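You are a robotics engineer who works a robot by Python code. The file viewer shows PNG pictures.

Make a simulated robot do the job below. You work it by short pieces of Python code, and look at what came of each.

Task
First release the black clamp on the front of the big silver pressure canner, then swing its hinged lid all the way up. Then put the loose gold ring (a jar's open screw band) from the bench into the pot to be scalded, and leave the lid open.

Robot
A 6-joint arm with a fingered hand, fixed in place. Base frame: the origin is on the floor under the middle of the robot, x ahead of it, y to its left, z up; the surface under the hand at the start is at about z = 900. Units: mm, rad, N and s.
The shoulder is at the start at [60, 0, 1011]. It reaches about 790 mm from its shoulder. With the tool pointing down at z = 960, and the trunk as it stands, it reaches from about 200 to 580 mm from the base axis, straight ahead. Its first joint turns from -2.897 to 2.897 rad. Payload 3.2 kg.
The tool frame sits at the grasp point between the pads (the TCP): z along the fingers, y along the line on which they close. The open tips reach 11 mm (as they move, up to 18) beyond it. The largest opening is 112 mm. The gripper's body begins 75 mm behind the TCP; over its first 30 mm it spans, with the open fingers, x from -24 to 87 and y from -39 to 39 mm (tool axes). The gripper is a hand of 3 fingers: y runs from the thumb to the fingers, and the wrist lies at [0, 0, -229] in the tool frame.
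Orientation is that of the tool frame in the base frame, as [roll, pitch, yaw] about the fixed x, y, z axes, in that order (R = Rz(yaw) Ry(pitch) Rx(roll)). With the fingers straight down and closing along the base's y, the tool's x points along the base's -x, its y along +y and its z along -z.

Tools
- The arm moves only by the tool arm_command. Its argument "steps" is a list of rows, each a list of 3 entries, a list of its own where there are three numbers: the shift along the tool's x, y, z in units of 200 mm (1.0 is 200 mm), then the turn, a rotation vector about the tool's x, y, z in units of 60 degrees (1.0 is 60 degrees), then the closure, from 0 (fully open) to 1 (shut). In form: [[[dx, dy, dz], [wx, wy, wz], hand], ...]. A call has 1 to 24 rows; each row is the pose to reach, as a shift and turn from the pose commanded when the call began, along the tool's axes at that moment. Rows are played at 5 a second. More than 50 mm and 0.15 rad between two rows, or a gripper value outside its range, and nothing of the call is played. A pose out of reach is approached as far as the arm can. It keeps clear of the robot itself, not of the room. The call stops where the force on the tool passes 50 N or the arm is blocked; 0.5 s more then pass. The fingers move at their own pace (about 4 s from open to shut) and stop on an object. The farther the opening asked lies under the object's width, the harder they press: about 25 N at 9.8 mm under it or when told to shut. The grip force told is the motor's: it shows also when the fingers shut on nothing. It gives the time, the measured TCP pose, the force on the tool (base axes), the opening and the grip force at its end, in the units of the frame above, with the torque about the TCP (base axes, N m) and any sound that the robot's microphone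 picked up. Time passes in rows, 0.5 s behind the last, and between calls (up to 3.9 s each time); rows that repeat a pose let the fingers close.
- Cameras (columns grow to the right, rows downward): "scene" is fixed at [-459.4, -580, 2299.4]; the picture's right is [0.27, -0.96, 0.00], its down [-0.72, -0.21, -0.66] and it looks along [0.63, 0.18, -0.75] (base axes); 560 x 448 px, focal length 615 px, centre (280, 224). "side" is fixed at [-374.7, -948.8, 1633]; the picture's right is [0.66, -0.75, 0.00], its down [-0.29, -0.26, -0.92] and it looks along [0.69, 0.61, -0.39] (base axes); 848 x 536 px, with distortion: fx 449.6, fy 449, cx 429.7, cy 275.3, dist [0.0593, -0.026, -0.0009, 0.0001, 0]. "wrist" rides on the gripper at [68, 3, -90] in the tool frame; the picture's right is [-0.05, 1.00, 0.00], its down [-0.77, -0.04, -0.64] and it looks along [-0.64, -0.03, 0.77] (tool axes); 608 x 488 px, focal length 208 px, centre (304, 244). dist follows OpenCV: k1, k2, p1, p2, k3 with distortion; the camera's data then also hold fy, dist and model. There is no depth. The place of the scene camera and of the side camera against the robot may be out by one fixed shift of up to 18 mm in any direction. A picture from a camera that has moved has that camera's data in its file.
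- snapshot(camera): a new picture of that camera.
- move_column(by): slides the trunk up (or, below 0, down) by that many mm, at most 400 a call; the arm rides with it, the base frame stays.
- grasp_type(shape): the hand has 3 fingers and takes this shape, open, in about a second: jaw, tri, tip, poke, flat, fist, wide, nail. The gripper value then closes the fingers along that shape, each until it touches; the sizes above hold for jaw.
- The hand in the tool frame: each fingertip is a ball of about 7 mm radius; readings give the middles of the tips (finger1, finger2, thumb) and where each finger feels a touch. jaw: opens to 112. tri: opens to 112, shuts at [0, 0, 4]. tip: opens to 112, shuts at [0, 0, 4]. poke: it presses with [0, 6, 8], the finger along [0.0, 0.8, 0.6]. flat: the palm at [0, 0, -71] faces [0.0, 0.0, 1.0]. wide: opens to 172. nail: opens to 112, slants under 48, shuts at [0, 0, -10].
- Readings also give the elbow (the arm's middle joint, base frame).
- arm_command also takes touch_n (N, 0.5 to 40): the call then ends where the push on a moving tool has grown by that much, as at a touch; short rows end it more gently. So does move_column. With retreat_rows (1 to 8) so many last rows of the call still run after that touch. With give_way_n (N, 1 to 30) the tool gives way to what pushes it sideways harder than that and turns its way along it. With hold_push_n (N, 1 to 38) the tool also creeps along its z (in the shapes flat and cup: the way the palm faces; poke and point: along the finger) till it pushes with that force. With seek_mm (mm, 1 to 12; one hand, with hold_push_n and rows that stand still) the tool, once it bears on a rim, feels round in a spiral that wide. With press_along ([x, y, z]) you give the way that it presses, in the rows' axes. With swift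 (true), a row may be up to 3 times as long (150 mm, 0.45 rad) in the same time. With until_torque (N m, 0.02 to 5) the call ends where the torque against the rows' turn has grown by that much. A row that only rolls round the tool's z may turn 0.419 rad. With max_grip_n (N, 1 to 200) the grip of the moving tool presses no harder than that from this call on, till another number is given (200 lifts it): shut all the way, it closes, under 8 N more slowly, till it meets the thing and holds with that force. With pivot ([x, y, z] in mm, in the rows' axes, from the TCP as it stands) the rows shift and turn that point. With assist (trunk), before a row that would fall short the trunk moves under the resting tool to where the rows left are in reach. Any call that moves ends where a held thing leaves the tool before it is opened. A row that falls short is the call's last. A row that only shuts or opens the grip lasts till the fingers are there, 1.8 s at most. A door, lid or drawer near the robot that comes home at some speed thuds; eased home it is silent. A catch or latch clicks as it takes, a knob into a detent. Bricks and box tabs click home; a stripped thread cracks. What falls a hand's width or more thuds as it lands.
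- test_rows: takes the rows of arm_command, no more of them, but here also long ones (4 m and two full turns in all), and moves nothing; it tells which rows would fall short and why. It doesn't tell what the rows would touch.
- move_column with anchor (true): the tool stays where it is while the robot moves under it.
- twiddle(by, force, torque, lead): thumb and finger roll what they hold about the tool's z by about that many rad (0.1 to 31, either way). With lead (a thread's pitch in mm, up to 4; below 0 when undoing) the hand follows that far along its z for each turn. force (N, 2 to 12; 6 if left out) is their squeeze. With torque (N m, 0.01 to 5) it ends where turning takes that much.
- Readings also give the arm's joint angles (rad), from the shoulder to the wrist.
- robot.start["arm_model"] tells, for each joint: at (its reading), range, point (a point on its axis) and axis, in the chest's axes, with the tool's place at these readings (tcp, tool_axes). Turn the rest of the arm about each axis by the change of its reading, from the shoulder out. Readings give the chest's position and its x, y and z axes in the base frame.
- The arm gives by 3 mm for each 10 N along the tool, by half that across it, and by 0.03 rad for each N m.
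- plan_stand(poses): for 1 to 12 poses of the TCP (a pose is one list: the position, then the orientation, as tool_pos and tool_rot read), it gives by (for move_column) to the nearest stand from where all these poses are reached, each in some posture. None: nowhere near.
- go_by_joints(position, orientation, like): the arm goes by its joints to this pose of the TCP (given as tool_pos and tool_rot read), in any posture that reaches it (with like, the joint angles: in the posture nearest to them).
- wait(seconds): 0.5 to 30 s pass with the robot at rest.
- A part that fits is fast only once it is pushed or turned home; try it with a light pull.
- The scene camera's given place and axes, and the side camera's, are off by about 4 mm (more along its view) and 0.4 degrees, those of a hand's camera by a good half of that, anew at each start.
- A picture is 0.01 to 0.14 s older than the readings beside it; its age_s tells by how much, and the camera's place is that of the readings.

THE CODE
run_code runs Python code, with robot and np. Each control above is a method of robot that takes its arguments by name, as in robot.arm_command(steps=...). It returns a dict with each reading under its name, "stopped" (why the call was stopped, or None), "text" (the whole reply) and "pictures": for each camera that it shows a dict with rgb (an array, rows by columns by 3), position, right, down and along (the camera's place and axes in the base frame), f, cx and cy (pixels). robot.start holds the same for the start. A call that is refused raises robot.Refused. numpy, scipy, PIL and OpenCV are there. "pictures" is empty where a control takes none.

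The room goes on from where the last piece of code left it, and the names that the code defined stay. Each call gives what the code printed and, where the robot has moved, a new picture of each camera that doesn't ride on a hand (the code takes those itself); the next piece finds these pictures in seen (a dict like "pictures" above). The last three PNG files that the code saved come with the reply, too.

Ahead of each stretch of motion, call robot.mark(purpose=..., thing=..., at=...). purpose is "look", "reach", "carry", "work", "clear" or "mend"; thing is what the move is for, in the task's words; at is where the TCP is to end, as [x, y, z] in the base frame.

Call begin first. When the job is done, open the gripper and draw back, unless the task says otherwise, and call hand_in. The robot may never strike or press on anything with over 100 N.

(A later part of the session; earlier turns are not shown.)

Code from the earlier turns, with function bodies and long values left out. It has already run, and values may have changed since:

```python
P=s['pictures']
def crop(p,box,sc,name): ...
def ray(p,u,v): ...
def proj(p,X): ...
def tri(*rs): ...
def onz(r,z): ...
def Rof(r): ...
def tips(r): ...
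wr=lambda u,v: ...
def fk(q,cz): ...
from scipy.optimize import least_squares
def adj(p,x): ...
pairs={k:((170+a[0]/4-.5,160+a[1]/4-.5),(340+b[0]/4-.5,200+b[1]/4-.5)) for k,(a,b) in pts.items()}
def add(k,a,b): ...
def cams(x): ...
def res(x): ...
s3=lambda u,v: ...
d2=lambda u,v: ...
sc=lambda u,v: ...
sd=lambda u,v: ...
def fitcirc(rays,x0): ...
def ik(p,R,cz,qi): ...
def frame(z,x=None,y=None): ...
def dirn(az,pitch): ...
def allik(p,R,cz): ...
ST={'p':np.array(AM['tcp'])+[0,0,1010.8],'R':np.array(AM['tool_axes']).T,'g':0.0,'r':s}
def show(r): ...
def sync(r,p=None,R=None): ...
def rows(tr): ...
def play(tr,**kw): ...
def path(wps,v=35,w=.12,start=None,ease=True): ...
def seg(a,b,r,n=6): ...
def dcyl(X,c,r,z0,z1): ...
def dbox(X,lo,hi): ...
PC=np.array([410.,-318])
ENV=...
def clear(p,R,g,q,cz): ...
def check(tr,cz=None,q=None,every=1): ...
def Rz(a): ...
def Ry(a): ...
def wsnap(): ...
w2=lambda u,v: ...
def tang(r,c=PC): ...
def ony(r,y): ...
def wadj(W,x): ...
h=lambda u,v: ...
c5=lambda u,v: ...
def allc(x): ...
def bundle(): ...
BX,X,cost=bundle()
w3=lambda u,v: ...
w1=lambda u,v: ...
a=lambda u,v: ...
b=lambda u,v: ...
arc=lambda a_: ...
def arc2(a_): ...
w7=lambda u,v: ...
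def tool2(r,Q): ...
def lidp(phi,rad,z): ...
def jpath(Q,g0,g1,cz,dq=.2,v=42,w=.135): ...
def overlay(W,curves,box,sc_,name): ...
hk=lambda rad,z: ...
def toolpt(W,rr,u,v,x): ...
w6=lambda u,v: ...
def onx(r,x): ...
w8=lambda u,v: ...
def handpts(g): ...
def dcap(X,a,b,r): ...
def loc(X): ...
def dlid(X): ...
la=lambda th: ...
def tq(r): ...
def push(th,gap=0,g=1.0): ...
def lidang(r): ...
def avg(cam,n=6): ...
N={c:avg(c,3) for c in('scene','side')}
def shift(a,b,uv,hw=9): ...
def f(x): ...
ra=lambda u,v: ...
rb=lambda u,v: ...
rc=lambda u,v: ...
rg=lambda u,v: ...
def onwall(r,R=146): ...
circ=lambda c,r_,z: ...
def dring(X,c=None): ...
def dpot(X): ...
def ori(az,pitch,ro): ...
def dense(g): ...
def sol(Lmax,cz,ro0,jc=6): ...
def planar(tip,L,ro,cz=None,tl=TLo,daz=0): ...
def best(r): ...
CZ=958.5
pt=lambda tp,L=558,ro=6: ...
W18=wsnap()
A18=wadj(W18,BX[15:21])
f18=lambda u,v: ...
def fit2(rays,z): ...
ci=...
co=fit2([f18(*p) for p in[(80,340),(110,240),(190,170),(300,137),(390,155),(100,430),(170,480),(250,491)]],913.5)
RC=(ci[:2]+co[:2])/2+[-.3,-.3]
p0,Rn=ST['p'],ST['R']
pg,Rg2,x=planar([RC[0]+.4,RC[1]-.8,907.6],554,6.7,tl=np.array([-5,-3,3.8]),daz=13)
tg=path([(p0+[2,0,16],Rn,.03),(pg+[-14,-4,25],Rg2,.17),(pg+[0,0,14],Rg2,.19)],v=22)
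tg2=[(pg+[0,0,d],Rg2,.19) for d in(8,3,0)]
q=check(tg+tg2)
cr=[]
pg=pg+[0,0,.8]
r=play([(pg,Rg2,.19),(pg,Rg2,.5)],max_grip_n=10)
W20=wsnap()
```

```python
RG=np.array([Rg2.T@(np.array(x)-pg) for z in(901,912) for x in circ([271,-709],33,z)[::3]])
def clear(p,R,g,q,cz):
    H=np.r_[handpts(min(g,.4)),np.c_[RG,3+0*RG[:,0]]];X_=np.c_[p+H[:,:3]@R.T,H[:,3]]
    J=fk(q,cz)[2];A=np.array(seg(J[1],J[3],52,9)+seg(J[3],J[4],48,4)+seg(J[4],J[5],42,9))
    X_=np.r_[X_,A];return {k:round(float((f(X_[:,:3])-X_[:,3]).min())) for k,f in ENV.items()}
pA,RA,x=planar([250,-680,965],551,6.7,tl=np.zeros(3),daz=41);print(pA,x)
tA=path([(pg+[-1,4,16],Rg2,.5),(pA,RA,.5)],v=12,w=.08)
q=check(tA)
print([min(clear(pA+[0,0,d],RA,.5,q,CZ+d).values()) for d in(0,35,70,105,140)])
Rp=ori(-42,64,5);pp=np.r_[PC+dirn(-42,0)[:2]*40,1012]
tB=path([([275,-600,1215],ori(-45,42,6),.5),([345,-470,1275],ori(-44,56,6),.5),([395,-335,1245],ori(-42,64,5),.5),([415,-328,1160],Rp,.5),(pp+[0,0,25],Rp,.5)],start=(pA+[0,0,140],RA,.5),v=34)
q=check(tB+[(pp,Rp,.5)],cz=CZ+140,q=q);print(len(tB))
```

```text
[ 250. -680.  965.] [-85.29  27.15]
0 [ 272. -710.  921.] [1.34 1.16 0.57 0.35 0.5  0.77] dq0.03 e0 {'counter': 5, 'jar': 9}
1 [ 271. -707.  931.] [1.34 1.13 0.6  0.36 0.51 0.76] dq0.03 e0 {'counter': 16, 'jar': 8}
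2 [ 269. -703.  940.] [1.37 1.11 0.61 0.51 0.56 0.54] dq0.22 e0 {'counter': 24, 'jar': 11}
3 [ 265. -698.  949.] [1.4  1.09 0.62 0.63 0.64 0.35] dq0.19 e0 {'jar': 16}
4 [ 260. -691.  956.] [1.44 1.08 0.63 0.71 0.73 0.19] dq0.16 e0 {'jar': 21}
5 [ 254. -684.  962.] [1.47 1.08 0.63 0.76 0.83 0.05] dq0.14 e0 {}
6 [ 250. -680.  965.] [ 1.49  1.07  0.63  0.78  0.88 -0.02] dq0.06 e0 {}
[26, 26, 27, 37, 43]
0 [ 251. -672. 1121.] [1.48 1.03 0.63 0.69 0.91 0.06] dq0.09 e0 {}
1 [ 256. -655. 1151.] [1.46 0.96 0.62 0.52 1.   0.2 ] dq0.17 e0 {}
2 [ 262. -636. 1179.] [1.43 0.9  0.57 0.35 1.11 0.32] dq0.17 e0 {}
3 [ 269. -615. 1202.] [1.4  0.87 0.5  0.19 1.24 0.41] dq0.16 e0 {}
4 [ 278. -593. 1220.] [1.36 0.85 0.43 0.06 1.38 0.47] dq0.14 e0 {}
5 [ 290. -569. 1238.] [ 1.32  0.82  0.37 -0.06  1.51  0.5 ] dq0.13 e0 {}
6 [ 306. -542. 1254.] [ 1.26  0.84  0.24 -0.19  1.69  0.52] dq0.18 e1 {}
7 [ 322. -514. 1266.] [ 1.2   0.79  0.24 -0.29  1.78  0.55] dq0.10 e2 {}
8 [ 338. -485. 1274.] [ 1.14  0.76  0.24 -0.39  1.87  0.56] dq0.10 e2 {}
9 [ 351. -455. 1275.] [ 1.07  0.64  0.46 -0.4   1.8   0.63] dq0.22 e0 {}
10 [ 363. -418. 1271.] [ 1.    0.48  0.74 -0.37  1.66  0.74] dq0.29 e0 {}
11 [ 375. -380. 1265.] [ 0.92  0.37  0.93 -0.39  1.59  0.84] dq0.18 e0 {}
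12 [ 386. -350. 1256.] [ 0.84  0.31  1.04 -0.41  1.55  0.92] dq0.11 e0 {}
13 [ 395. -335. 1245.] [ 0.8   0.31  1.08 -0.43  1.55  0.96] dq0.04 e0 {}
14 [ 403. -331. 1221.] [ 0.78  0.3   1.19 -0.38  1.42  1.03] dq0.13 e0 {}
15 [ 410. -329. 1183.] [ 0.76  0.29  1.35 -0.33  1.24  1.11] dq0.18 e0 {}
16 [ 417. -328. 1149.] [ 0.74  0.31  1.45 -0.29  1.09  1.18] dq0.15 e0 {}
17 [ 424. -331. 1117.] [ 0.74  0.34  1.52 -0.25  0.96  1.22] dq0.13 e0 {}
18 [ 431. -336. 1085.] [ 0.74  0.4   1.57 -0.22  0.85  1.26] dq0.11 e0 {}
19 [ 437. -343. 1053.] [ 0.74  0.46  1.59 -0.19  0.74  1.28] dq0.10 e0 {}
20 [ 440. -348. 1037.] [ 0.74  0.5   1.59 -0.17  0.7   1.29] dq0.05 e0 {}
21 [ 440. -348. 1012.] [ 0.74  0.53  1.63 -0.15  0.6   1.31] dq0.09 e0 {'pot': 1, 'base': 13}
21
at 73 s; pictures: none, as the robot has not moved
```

```python
tA=path([(pg+[-3,2,16],Rg2,.5),(pA,RA,.5)],v=12,w=.08)
robot.mark(purpose='carry',thing='gold ring',at=list(pp))
r=play(tA);r21=r
W21=wsnap();crop(W21,(100,120,500,440),3,'a.png')
held=(not r['stopped']) and r['gripper_force']>5
if held and r['joint angles'][0]>1.475:
    r=robot.move_column(by=140);print(r['text']);ST['p']=ST['p']+[0,0,140];ST['r']=r;print(ST['p'],best(r)[0])
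    W22=wsnap();crop(W22,(100,120,500,440),3,'b.png')
```

```text
t: 74.6
tool_pos: [249.8, -680.5, 963.9]
tool_rot: [2.905, -1.091, -0.51]
wrist_force: [-0.2, -1.1, -0.2]
ft_torque: [0.0, -0.01, -0.02]
gripper_width: 58.8
gripper_force: 6.9
shape: tip
fingertips: [[9.8, 25.2, 3.2], [-10.4, 41.8, 4.1], [0.0, -39.5, 3.1]]
touch: [-, [-9.3, 35.8, 4.7], [-1.6, -35.7, -3.9]]
joint angles: [1.489, 1.073, 0.0, 0.635, 0.799, 0.874, -0.035]
elbow: [79.1, -272.0, 1069.7]
joints allow a turn about the tool's z of: [2.967, -2.967]
trunk travel left (down, up): [-441.0, 149.0]
chest position: [-0.2, -0.3, 958.8]
chest axes: [[1.0, 0.0, 0.0], [0.0, 1.0, 0.0001], [0.0, -0.0001, 1.0]]
err [-0.2 -0.5 -1.1] [-0.5  -0.19 -0.02]
t: 76.8
tool_pos: [251.4, -679.9, 1102.7]
tool_rot: [2.908, -1.09, -0.511]
wrist_force: [-0.2, -0.2, 0.1]
ft_torque: [-0.01, -0.01, 0.0]
gripper_width: 58.8
gripper_force: 6.9
shape: tip
fingertips: [[9.8, 25.2, 3.2], [-10.4, 41.8, 4.1], [0.0, -39.5, 3.1]]
touch: [-, [-9.1, 36.3, 4.8], [-0.8, -36.1, -4.9]]
joint angles: [1.489, 1.075, 0.0, 0.641, 0.803, 0.873, -0.038]
elbow: [81.5, -273.6, 1209.3]
trunk travel left (down, up): [-581.0, 9.0]
chest position: [-0.1, 1.0, 1098.4]
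chest axes: [[1.0, 0.0, 0.0], [0.0, 1.0, 0.0001], [0.0, -0.0001, 1.0]]
[ 250. -680. 1105.] [ 250.61 -680.24 1102.13]
at 77 s; pictures: scene, side, a.png, b.png
```

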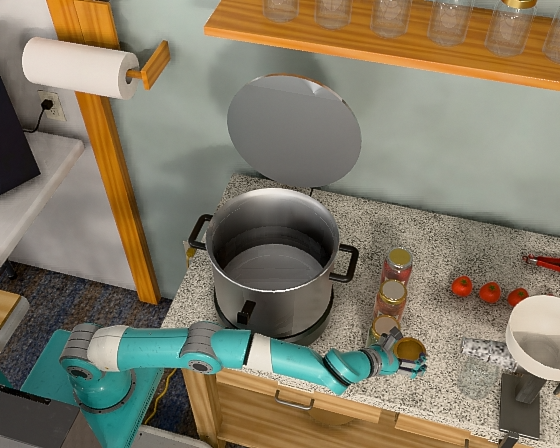

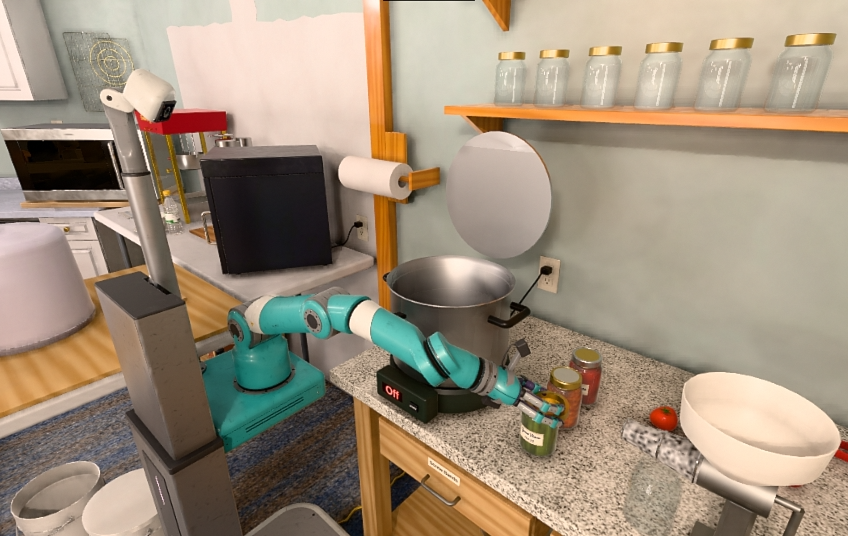

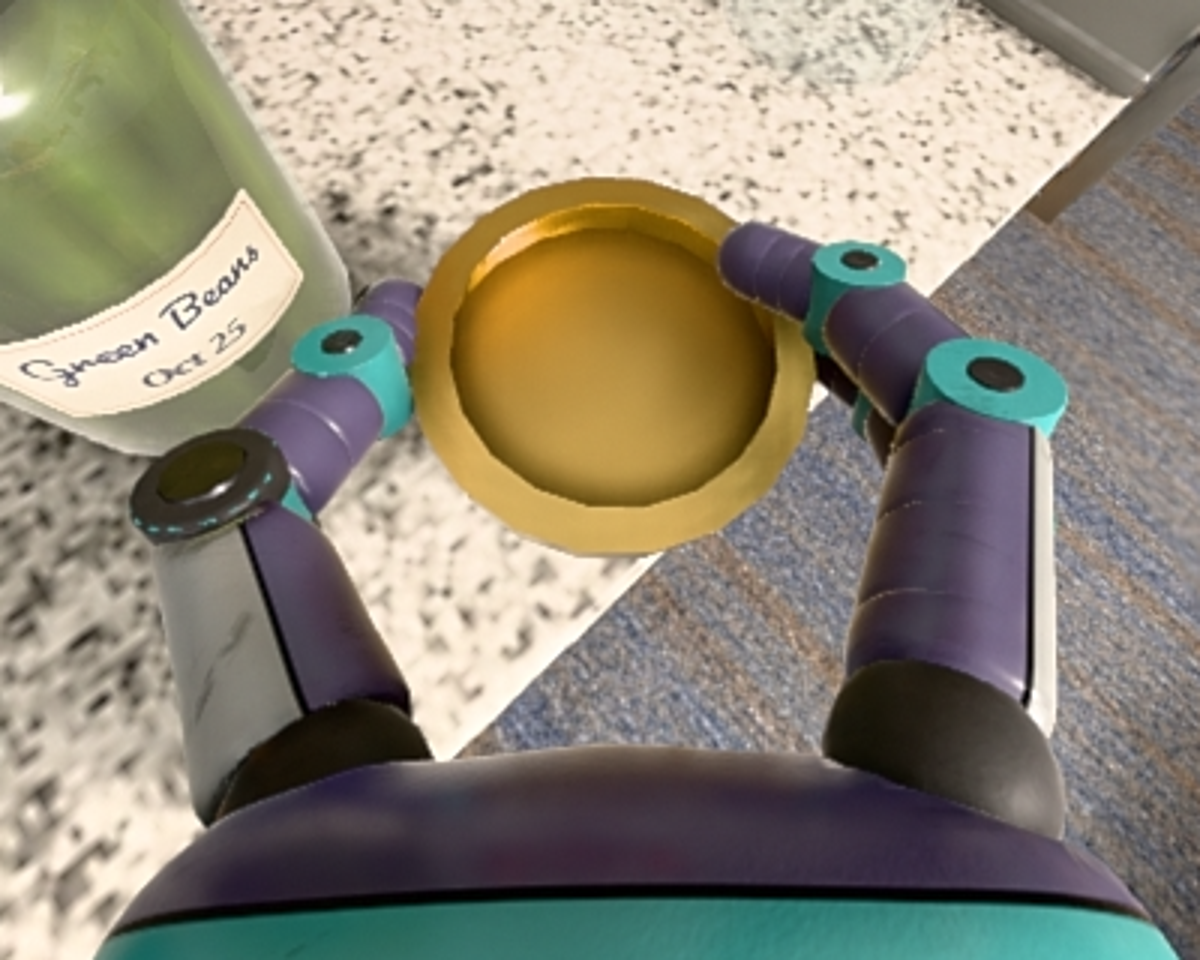

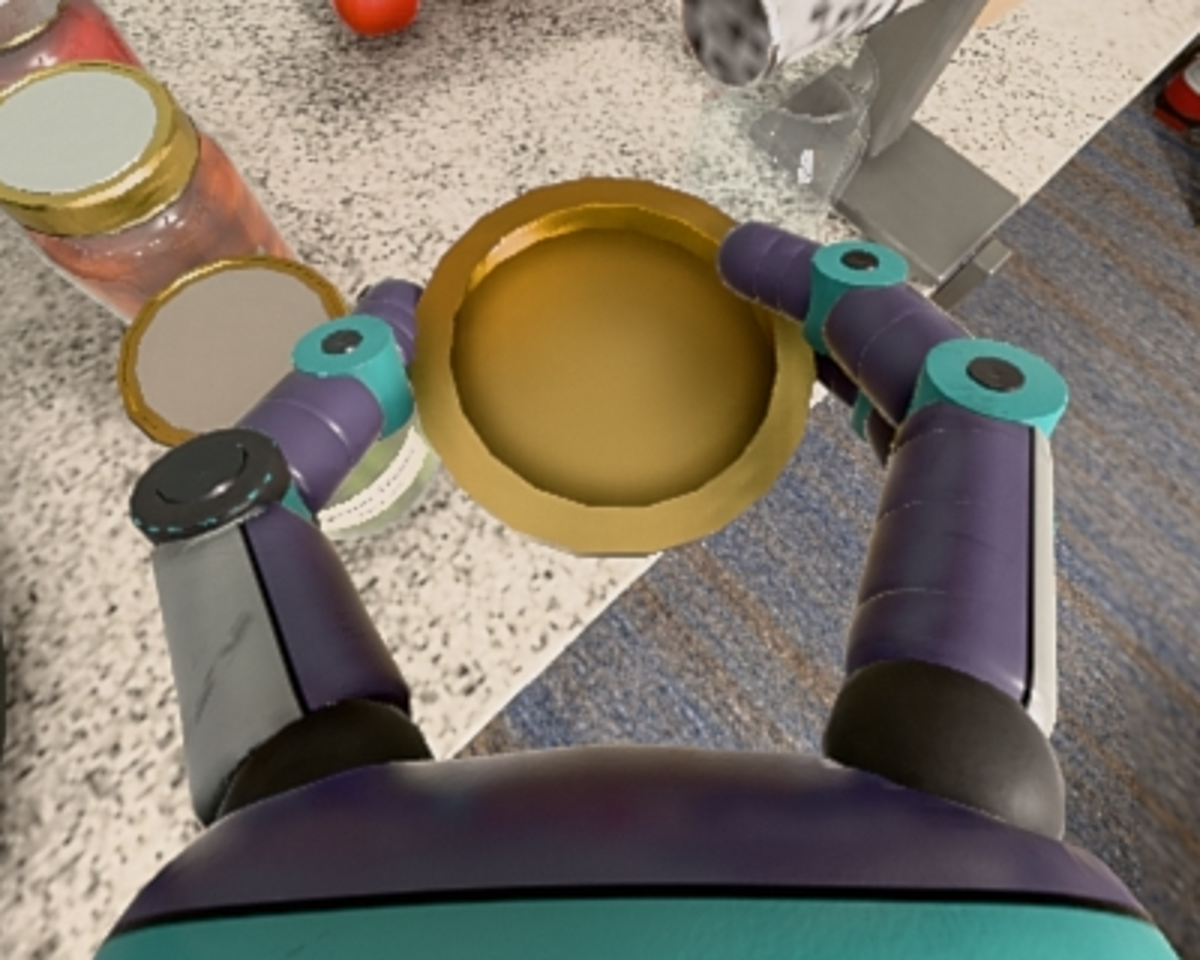

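```python
ST['p']=ST['p']+[.4,0,-2]
tB=path([([270,-595,1212],ori(-45,38,6),.5),([335,-465,1268],ori(-44,50,6),.5),([395,-340,1245],ori(-42,62,5),.5),([415,-330,1160],Rp,.5),(pp+[0,0,25],Rp,.5)],v=32)
q=check(tB);tx=robot.test_rows(steps=rows(tB))['text'];print(tx)
qq=np.array(ST['r']['joint angles']);m=[]
for p,R,g in tB:
    qq=ik(p,R,1098.5,qq)[0];m.append(min(clear(p,R,g,qq,1098.5).values()))
print(m)
if tx.startswith('every') and min(m)>18:
    r=play(tB);r23=r
    W23=wsnap();crop(W23,(0,0,608,488),2,'a.png')
```

```text
0 [ 251. -672. 1118.] [1.48 1.02 0.67 0.74 0.89 0.02] dq0.07 e0 {}
1 [ 254. -655. 1146.] [1.47 0.93 0.72 0.63 0.93 0.12] dq0.11 e0 {}
2 [ 258. -636. 1172.] [1.45 0.84 0.75 0.51 0.97 0.21] dq0.11 e0 {}
3 [ 264. -616. 1194.] [1.42 0.77 0.78 0.41 1.03 0.3 ] dq0.11 e0 {}
4 [ 270. -595. 1212.] [1.4  0.7  0.81 0.32 1.07 0.37] dq0.09 e0 {}
5 [ 279. -572. 1228.] [1.36 0.63 0.84 0.23 1.13 0.43] dq0.09 e0 {}
6 [ 291. -547. 1243.] [1.32 0.57 0.86 0.13 1.19 0.5 ] dq0.09 e0 {}
7 [ 305. -520. 1255.] [1.26 0.52 0.87 0.04 1.25 0.57] dq0.09 e0 {}
8 [ 320. -493. 1264.] [ 1.2   0.47  0.89 -0.04  1.3   0.63] dq0.09 e0 {}
9 [ 335. -466. 1268.] [ 1.14  0.42  0.93 -0.12  1.34  0.69] dq0.07 e0 {}
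10 [ 348. -435. 1267.] [ 1.07  0.37  0.99 -0.19  1.36  0.76] dq0.07 e0 {}
11 [ 363. -401. 1263.] [ 0.98  0.32  1.07 -0.25  1.38  0.84] dq0.08 e0 {}
12 [ 377. -369. 1258.] [ 0.9   0.28  1.12 -0.31  1.4   0.91] dq0.08 e0 {}
13 [ 389. -346. 1250.] [ 0.83  0.28  1.13 -0.37  1.44  0.97] dq0.07 e0 {}
14 [ 399. -338. 1239.] [ 0.8   0.29  1.14 -0.39  1.45  1.  ] dq0.03 e0 {}
15 [ 406. -333. 1210.] [ 0.77  0.29  1.26 -0.35  1.33  1.06] dq0.12 e0 {}
16 [ 412. -330. 1173.] [ 0.76  0.29  1.38 -0.31  1.18  1.13] dq0.14 e0 {}
17 [ 419. -330. 1142.] [ 0.75  0.32  1.46 -0.28  1.06  1.18] dq0.12 e0 {}
18 [ 425. -333. 1112.] [ 0.74  0.35  1.52 -0.25  0.95  1.22] dq0.12 e0 {}
19 [ 431. -337. 1082.] [ 0.74  0.4   1.57 -0.22  0.84  1.26] dq0.11 e0 {}
20 [ 437. -344. 1052.] [ 0.74  0.46  1.59 -0.19  0.74  1.28] dq0.10 e0 {}
21 [ 440. -348. 1037.] [ 0.74  0.5   1.59 -0.17  0.7   1.29] dq0.04 e0 {}
every row is in reach
fingertips at the last pose, as now bent (base frame): [[433.0, -375.0, 1038.0], [409.0, -377.0, 1030.0], [465.0, -318.0, 1032.0]]
[47, 60, 75, 88, 78, 74, 69, 59, 55, 52, 49, 58, 74, 88, 92, 88, 87, 78, 74, 71, 41, 26]
t: 81.7
tool_pos: [440.5, -349.5, 1035.4]
tool_rot: [3.093, -0.455, -0.634]
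wrist_force: [-0.5, 0.6, -0.5]
ft_torque: [0.01, -0.02, -0.03]
gripper_width: 58.8
gripper_force: 7.7
shape: tip
fingertips: [[9.8, 25.2, 3.2], [-10.4, 41.8, 4.1], [0.0, -39.5, 3.1]]
touch: [-, [-8.4, 35.1, 4.6], [-1.0, -36.5, -3.8]]
joint angles: [0.742, 0.501, 0.0, 1.595, -0.176, 0.684, 1.299]
elbow: [188.3, -118.2, 1343.4]
joints allow a turn about the tool's z of: [1.745, -4.189]
trunk travel left (down, up): [-581.0, 9.0]
chest position: [0.0, 1.1, 1098.5]
chest axes: [[1.0, 0.0, 0.0], [0.0, 1.0, 0.0], [0.0, 0.0, 1.0]]
err [ 0.77 -1.73 -1.6 ] [-0.36  0.05 -0.04]
at 82 s; pictures: scene, side, a.png
```

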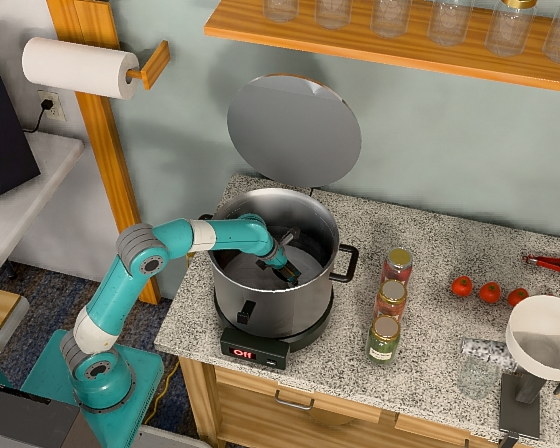

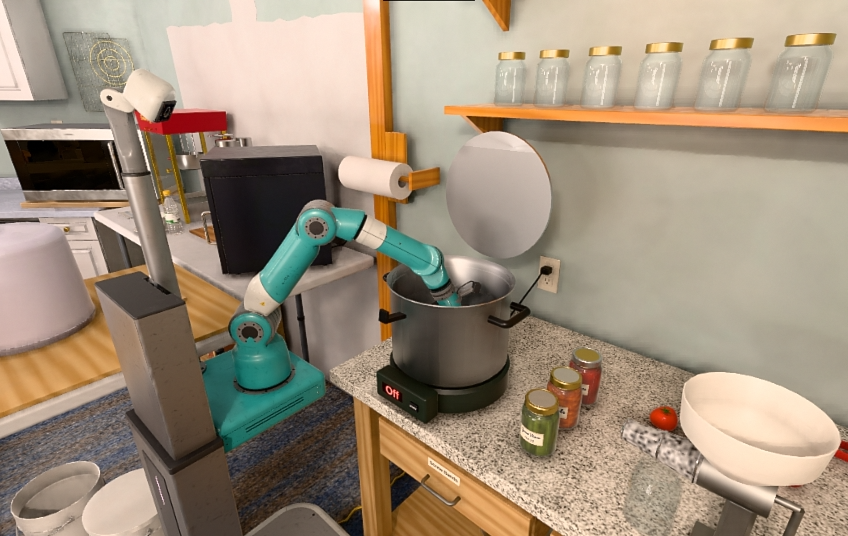

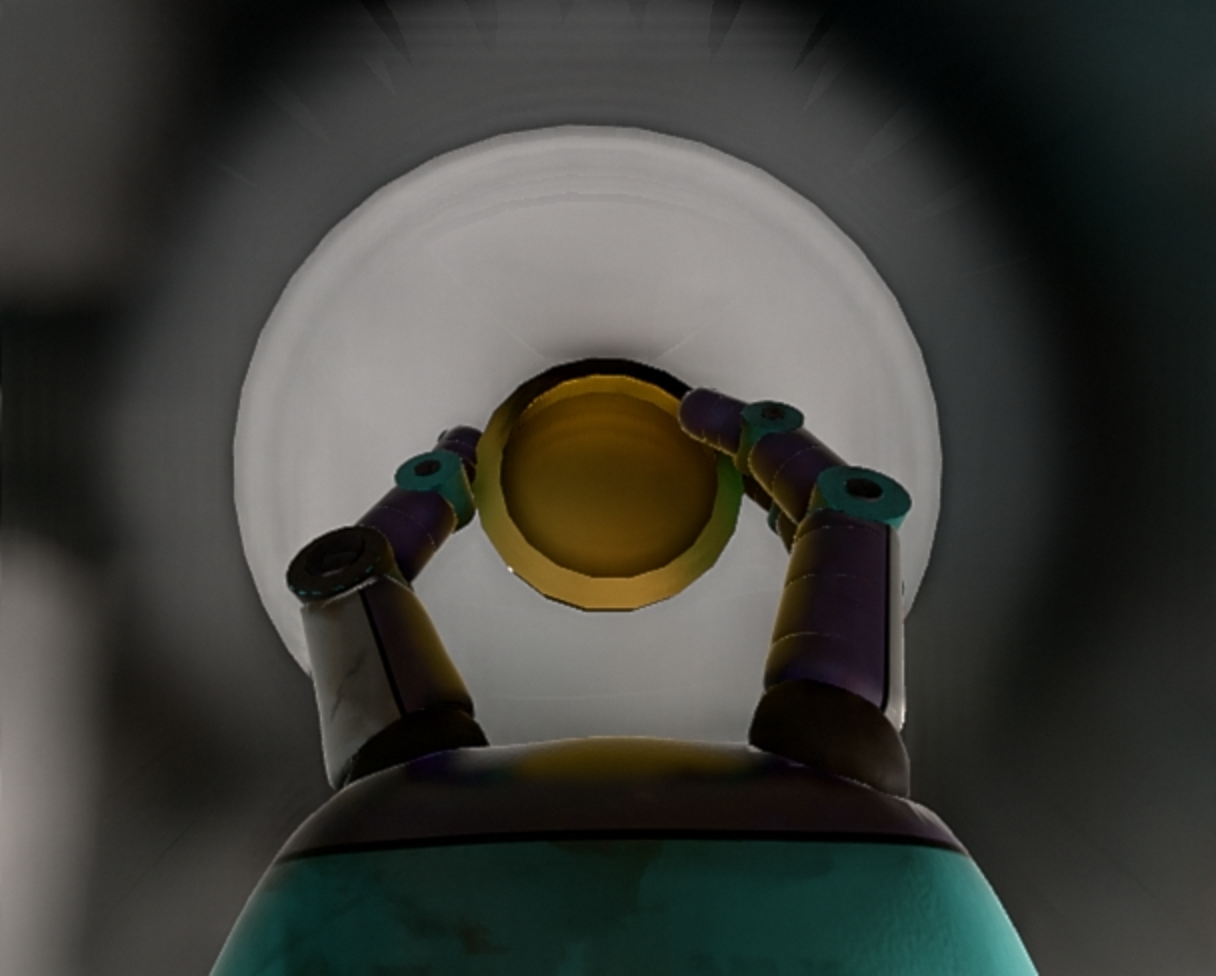

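```python
A23=wadj(W23,BX[15:21]);print([onwall(ray(A23,u/2-.5,v/2-.5)) for u,v in[(590,125),(233,470),(942,470)]])
tr=[(np.r_[pp[:2],z],Rp,.5) for z in(1028,1020,1014,1009,1005,1001)]
q=check(tr[-1:])
r=play(tr,touch_n=2);r24=r
W24=wsnap();crop(W24,(100,100,500,420),3,'a.png')
```

```text
[array([ 523.24, -413.16,  981.57]), array([ 523.65, -229.35,  982.71]), array([ 338.38, -448.23,  979.6 ])]
0 [ 440. -348. 1001.] [ 0.74  0.55  1.65 -0.13  0.57  1.32] dq0.12 e0 {'pot': -5, 'base': 2}
t: 83.9
tool_pos: [439.2, -348.1, 1003.8]
tool_rot: [3.092, -0.456, -0.631]
wrist_force: [-0.5, 0.4, 0.3]
ft_torque: [0.0, -0.01, -0.04]
gripper_width: 57.5
gripper_force: 7.1
shape: tip
fingertips: [[10.3, 23.9, 2.7], [-10.0, 38.9, 3.9], [0.2, -38.8, 3.8]]
touch: [[6.2, 26.7, 8.4], [-9.2, 35.5, 3.6], [-1.4, -34.9, 0.6]]
joint angles: [0.742, 0.545, 0.0, 1.653, -0.147, 0.562, 1.332]
elbow: [192.1, -121.2, 1334.2]
joints allow a turn about the tool's z of: [1.571, -4.363]
trunk travel left (down, up): [-582.0, 8.0]
chest position: [0.0, 1.1, 1098.5]
chest axes: [[1.0, 0.0, 0.0], [0.0, 1.0, 0.0], [0.0, 0.0, 1.0]]
stopped in row 6: the force on the tool changed by as much as was asked; the commanded pose now lies on the row's line, as far along as the tool got
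err [-0.53 -0.33  2.8 ] [-0.43  0.03  0.11]
at 84 s; pictures: scene, side, a.png
```

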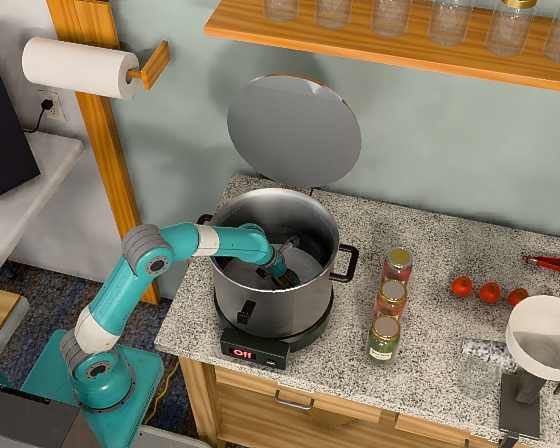

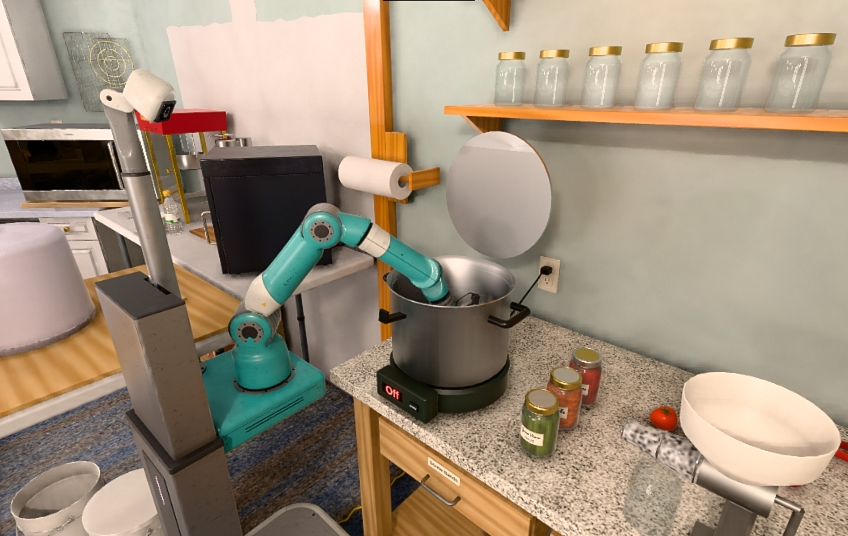

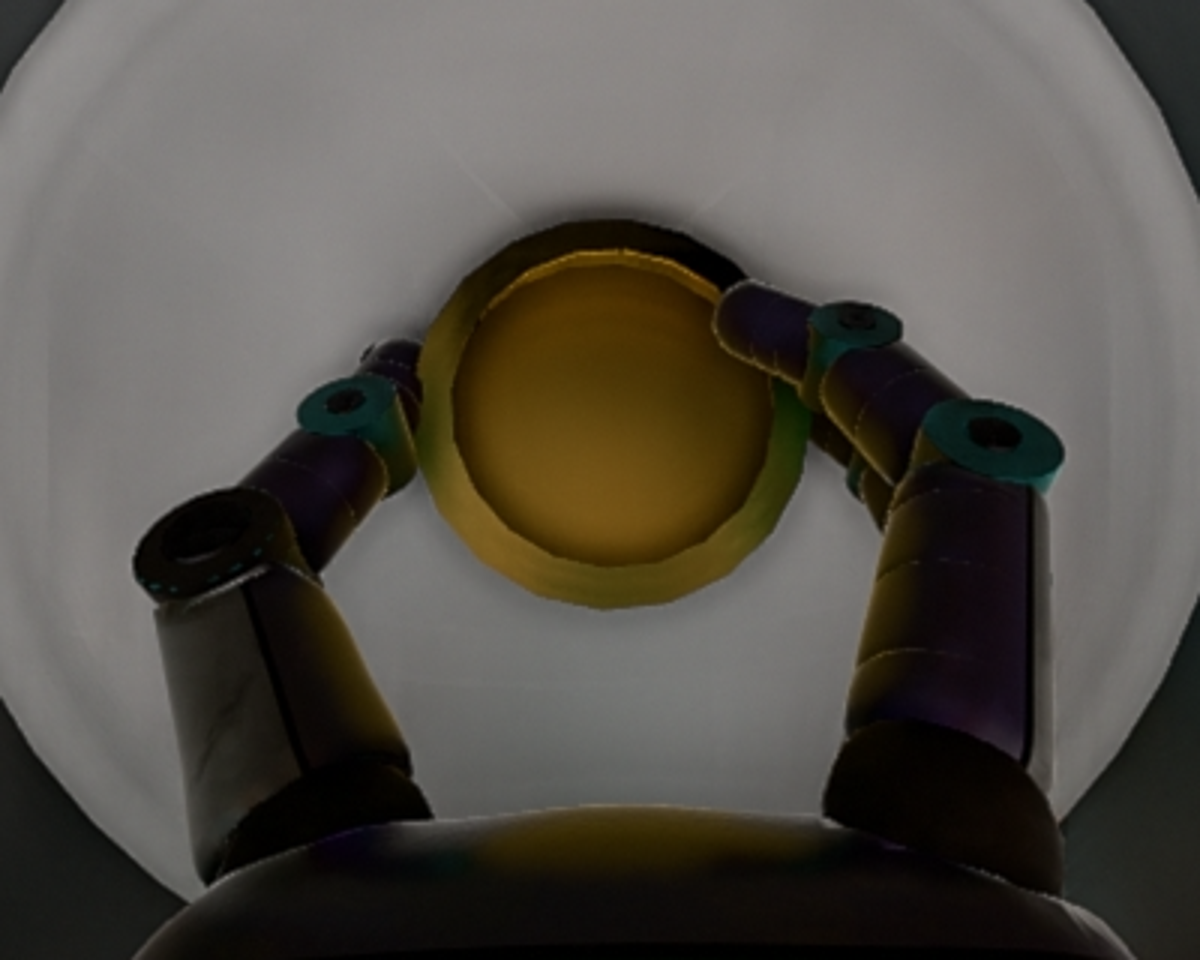

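```python
ST['p'],ST['R']=best(r24)[0],Rp
pe=np.array([295,-200,1290.])
t0=[(ST['p'],Rp,.15)]
tE=path([([428,-337,1080],Rp,.1),([395,-315,1225],Rp,0),([355,-270,1278],ori(-42,61,3),0),(pe,ori(-41,57,0),0)],start=t0[0],v=38)
q=check(tE);tx=robot.test_rows(steps=rows(t0+tE))['text'];print(tx)
if tx.startswith('every'):
    robot.mark(purpose='clear',thing='gold ring',at=list(pe))
    r=play(t0+tE,max_grip_n=200);r25=r
    W25=wsnap();crop(W25,(0,0,608,488),2,'a.png')
    F={c:avg(c,2) for c in('scene','side')}
    crop(F['scene'],(180,60,440,390),4,'b.png');crop(F['side'],(350,110,630,470),3,'c.png')
    for k in('off','green lid','orange lid','red lid','tomato'):
        a_,b_=pairs[k];print(k,shift(P['scene'],F['scene'],a_)-a_,shift(P['side'],F['side'],b_)-b_)
    print('clamp',shift(N['side'],F['side'],(386,316))-(386,316),'lid top',shift(N['scene'],F['scene'],(330,86))-(330,86))
```

```text
0 [ 437. -346. 1021.] [ 0.74  0.51  1.64 -0.15  0.63  1.3 ] dq0.07 e0 {'pot': 10, 'base': 22}
1 [ 432. -340. 1057.] [ 0.74  0.44  1.61 -0.19  0.75  1.28] dq0.12 e0 {}
2 [ 426. -335. 1093.] [ 0.74  0.38  1.57 -0.22  0.87  1.24] dq0.12 e0 {}
3 [ 419. -331. 1130.] [ 0.75  0.33  1.5  -0.26  1.01  1.2 ] dq0.14 e0 {}
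4 [ 412. -327. 1167.] [ 0.75  0.29  1.41 -0.31  1.16  1.14] dq0.15 e0 {}
5 [ 403. -321. 1202.] [ 0.76  0.26  1.32 -0.35  1.31  1.09] dq0.15 e0 {}
6 [ 392. -312. 1232.] [ 0.76  0.22  1.26 -0.39  1.42  1.05] dq0.12 e0 {}
7 [ 375. -293. 1261.] [ 0.76  0.13  1.28 -0.42  1.48  1.05] dq0.09 e0 {}
8 [ 354. -269. 1278.] [ 0.74  0.01  1.36 -0.43  1.5   1.07] dq0.11 e0 {}
9 [ 332. -244. 1285.] [ 0.73 -0.12  1.48 -0.42  1.47  1.11] dq0.13 e0 {}
10 [ 308. -215. 1289.] [ 0.71 -0.25  1.61 -0.42  1.45  1.15] dq0.14 e0 {}
11 [ 295. -200. 1290.] [ 0.7  -0.33  1.67 -0.43  1.45  1.17] dq0.07 e0 {}
every row is in reach
fingertips at the last pose, as now bent (base frame): [[287.0, -224.0, 1292.0], [265.0, -224.0, 1280.0], [322.0, -171.0, 1285.0]]
t: 88.2
tool_pos: [295.8, -199.6, 1288.9]
tool_rot: [3.138, -0.584, -0.712]
wrist_force: [-0.2, 1.4, -0.3]
ft_torque: [-0.05, 0.01, 0.01]
gripper_width: 111.3
gripper_force: 0.0
shape: tip
fingertips: [[10.3, 63.3, 4.1], [-10.0, 62.9, 3.8], [-0.5, -64.1, 3.9]]
joint angles: [0.693, -0.33, 0.0, 1.676, -0.429, 1.438, 1.18]
elbow: [12.7, 41.3, 1387.8]
joints allow a turn about the tool's z of: [1.745, -4.189]
trunk travel left (down, up): [-582.0, 8.0]
chest position: [0.0, 1.2, 1098.5]
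chest axes: [[1.0, 0.0, 0.0001], [0.0, 1.0, -0.0001], [-0.0001, 0.0001, 1.0]]
err [ 0.8  0.4 -1.1] [-0.43 -0.24  0.09]
off [-0.99 -0.8 ] [-0.43 -0.82]
green lid [-0.    0.01] [-0.01  0.04]
orange lid [0.01 0.06] [-0.02  0.03]
red lid [ 0. -0.] [0.01 0.03]
tomato [ 0.01 -0.02] [-0.01 -0.  ]
clamp [ 0.01 -0.02] lid top [-0.25 -0.18]
at 88 s; pictures: scene, side, a.png, b.png, c.png
```

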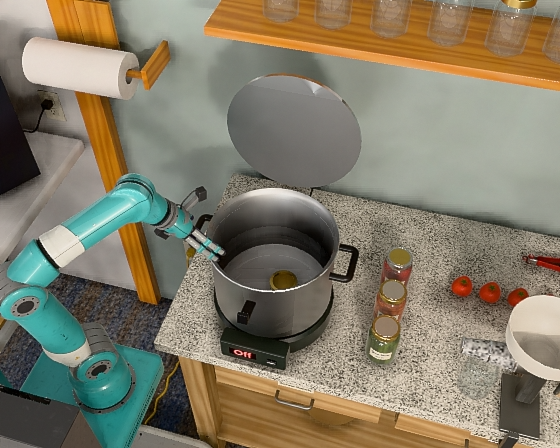

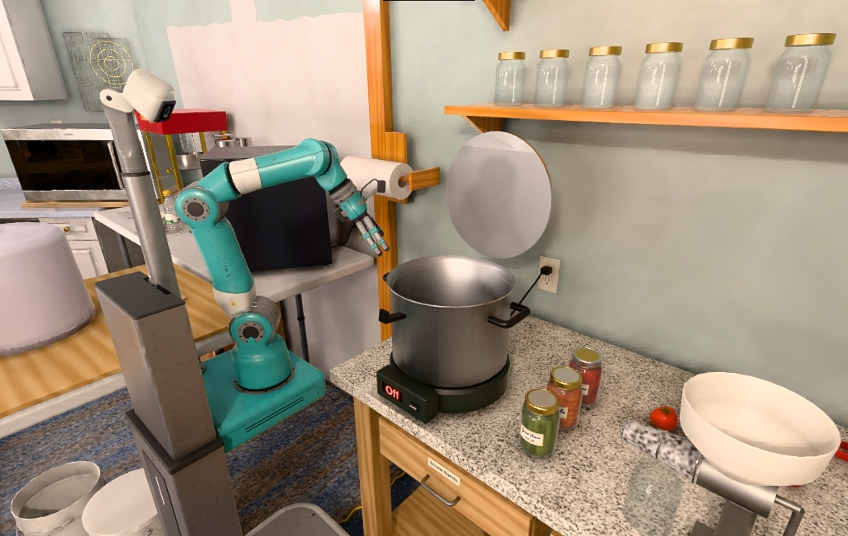

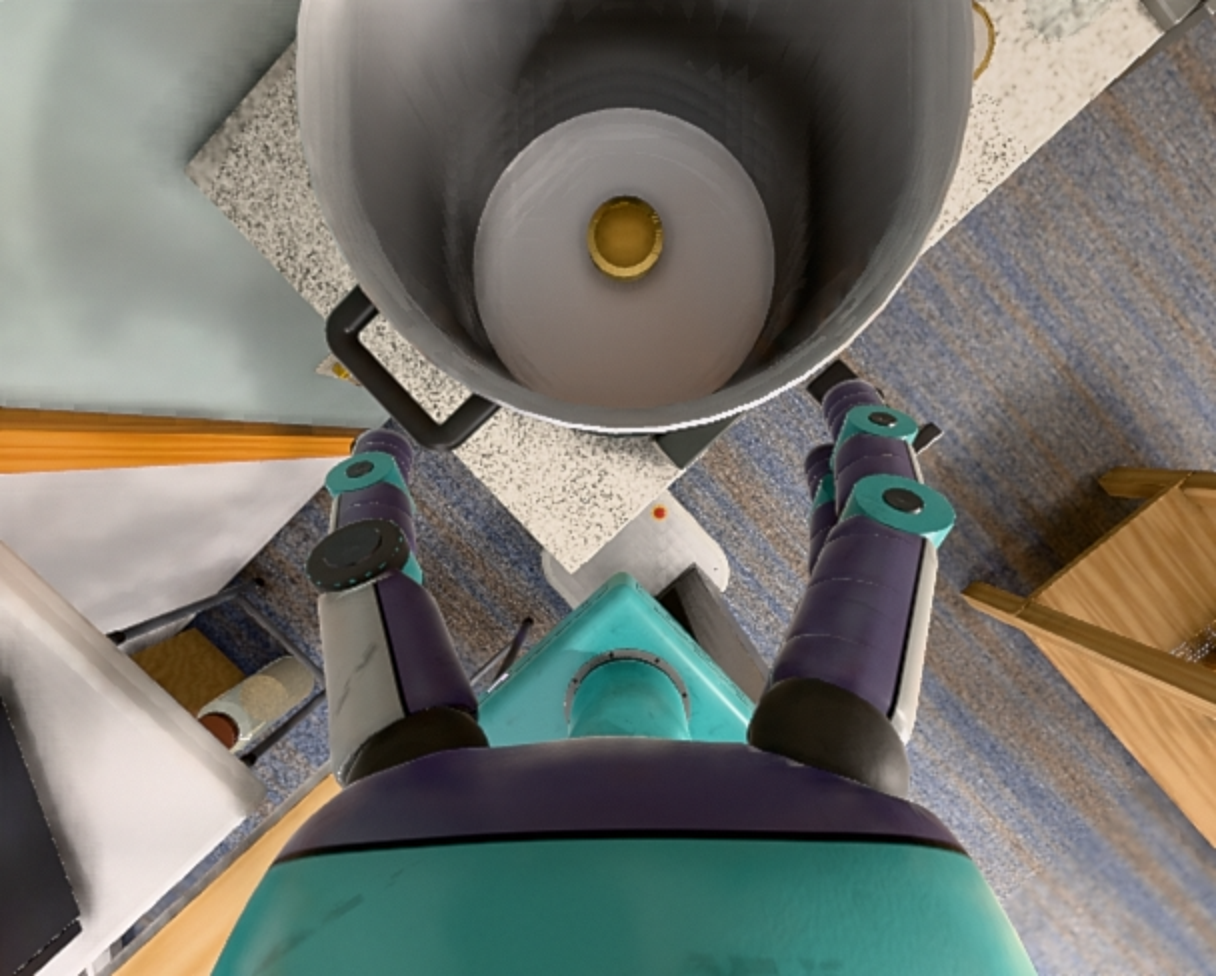

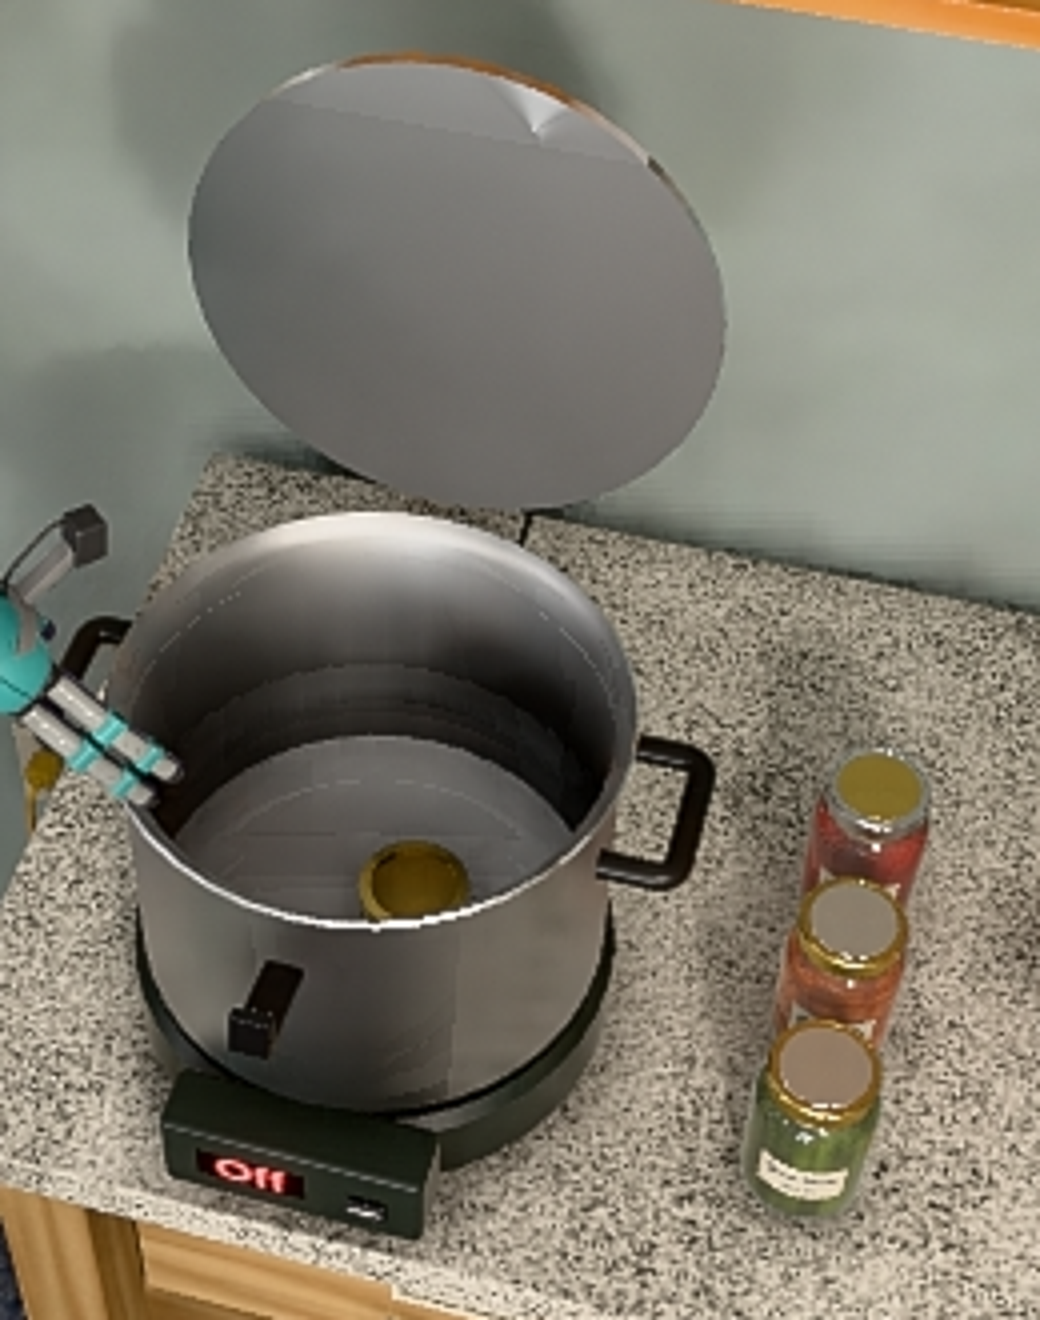

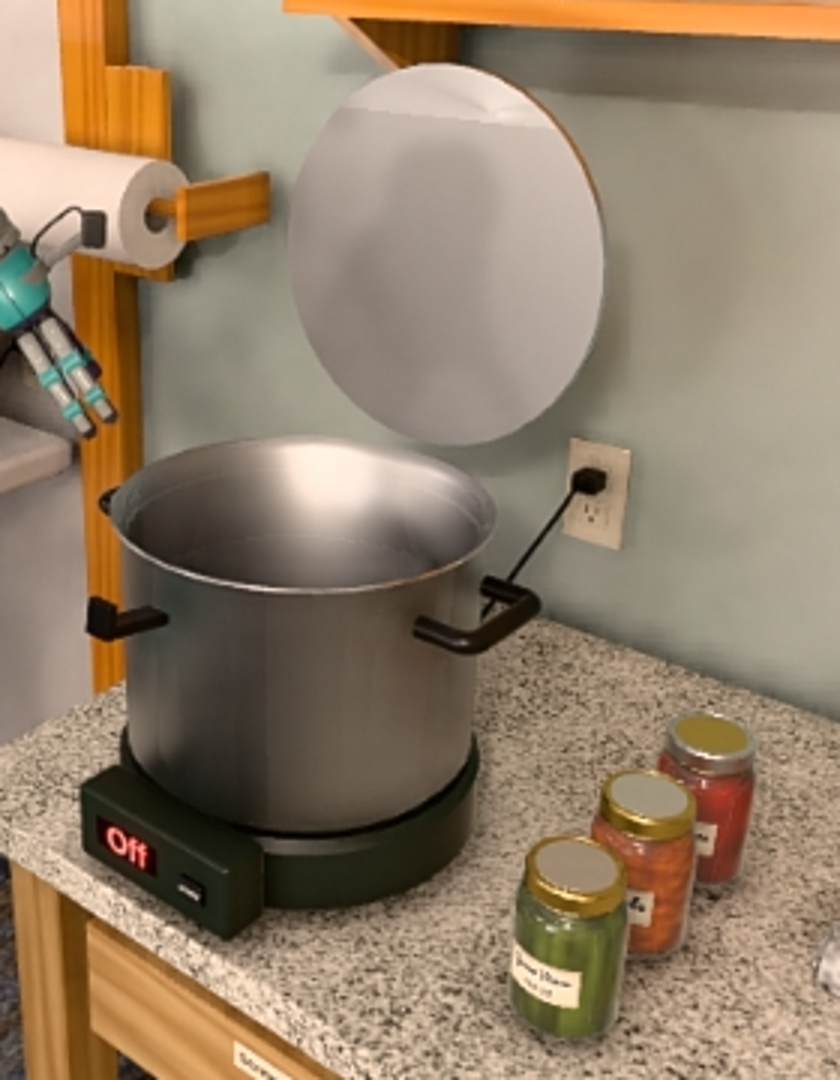

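Request:
hand_in()

```text
Handed in.
```

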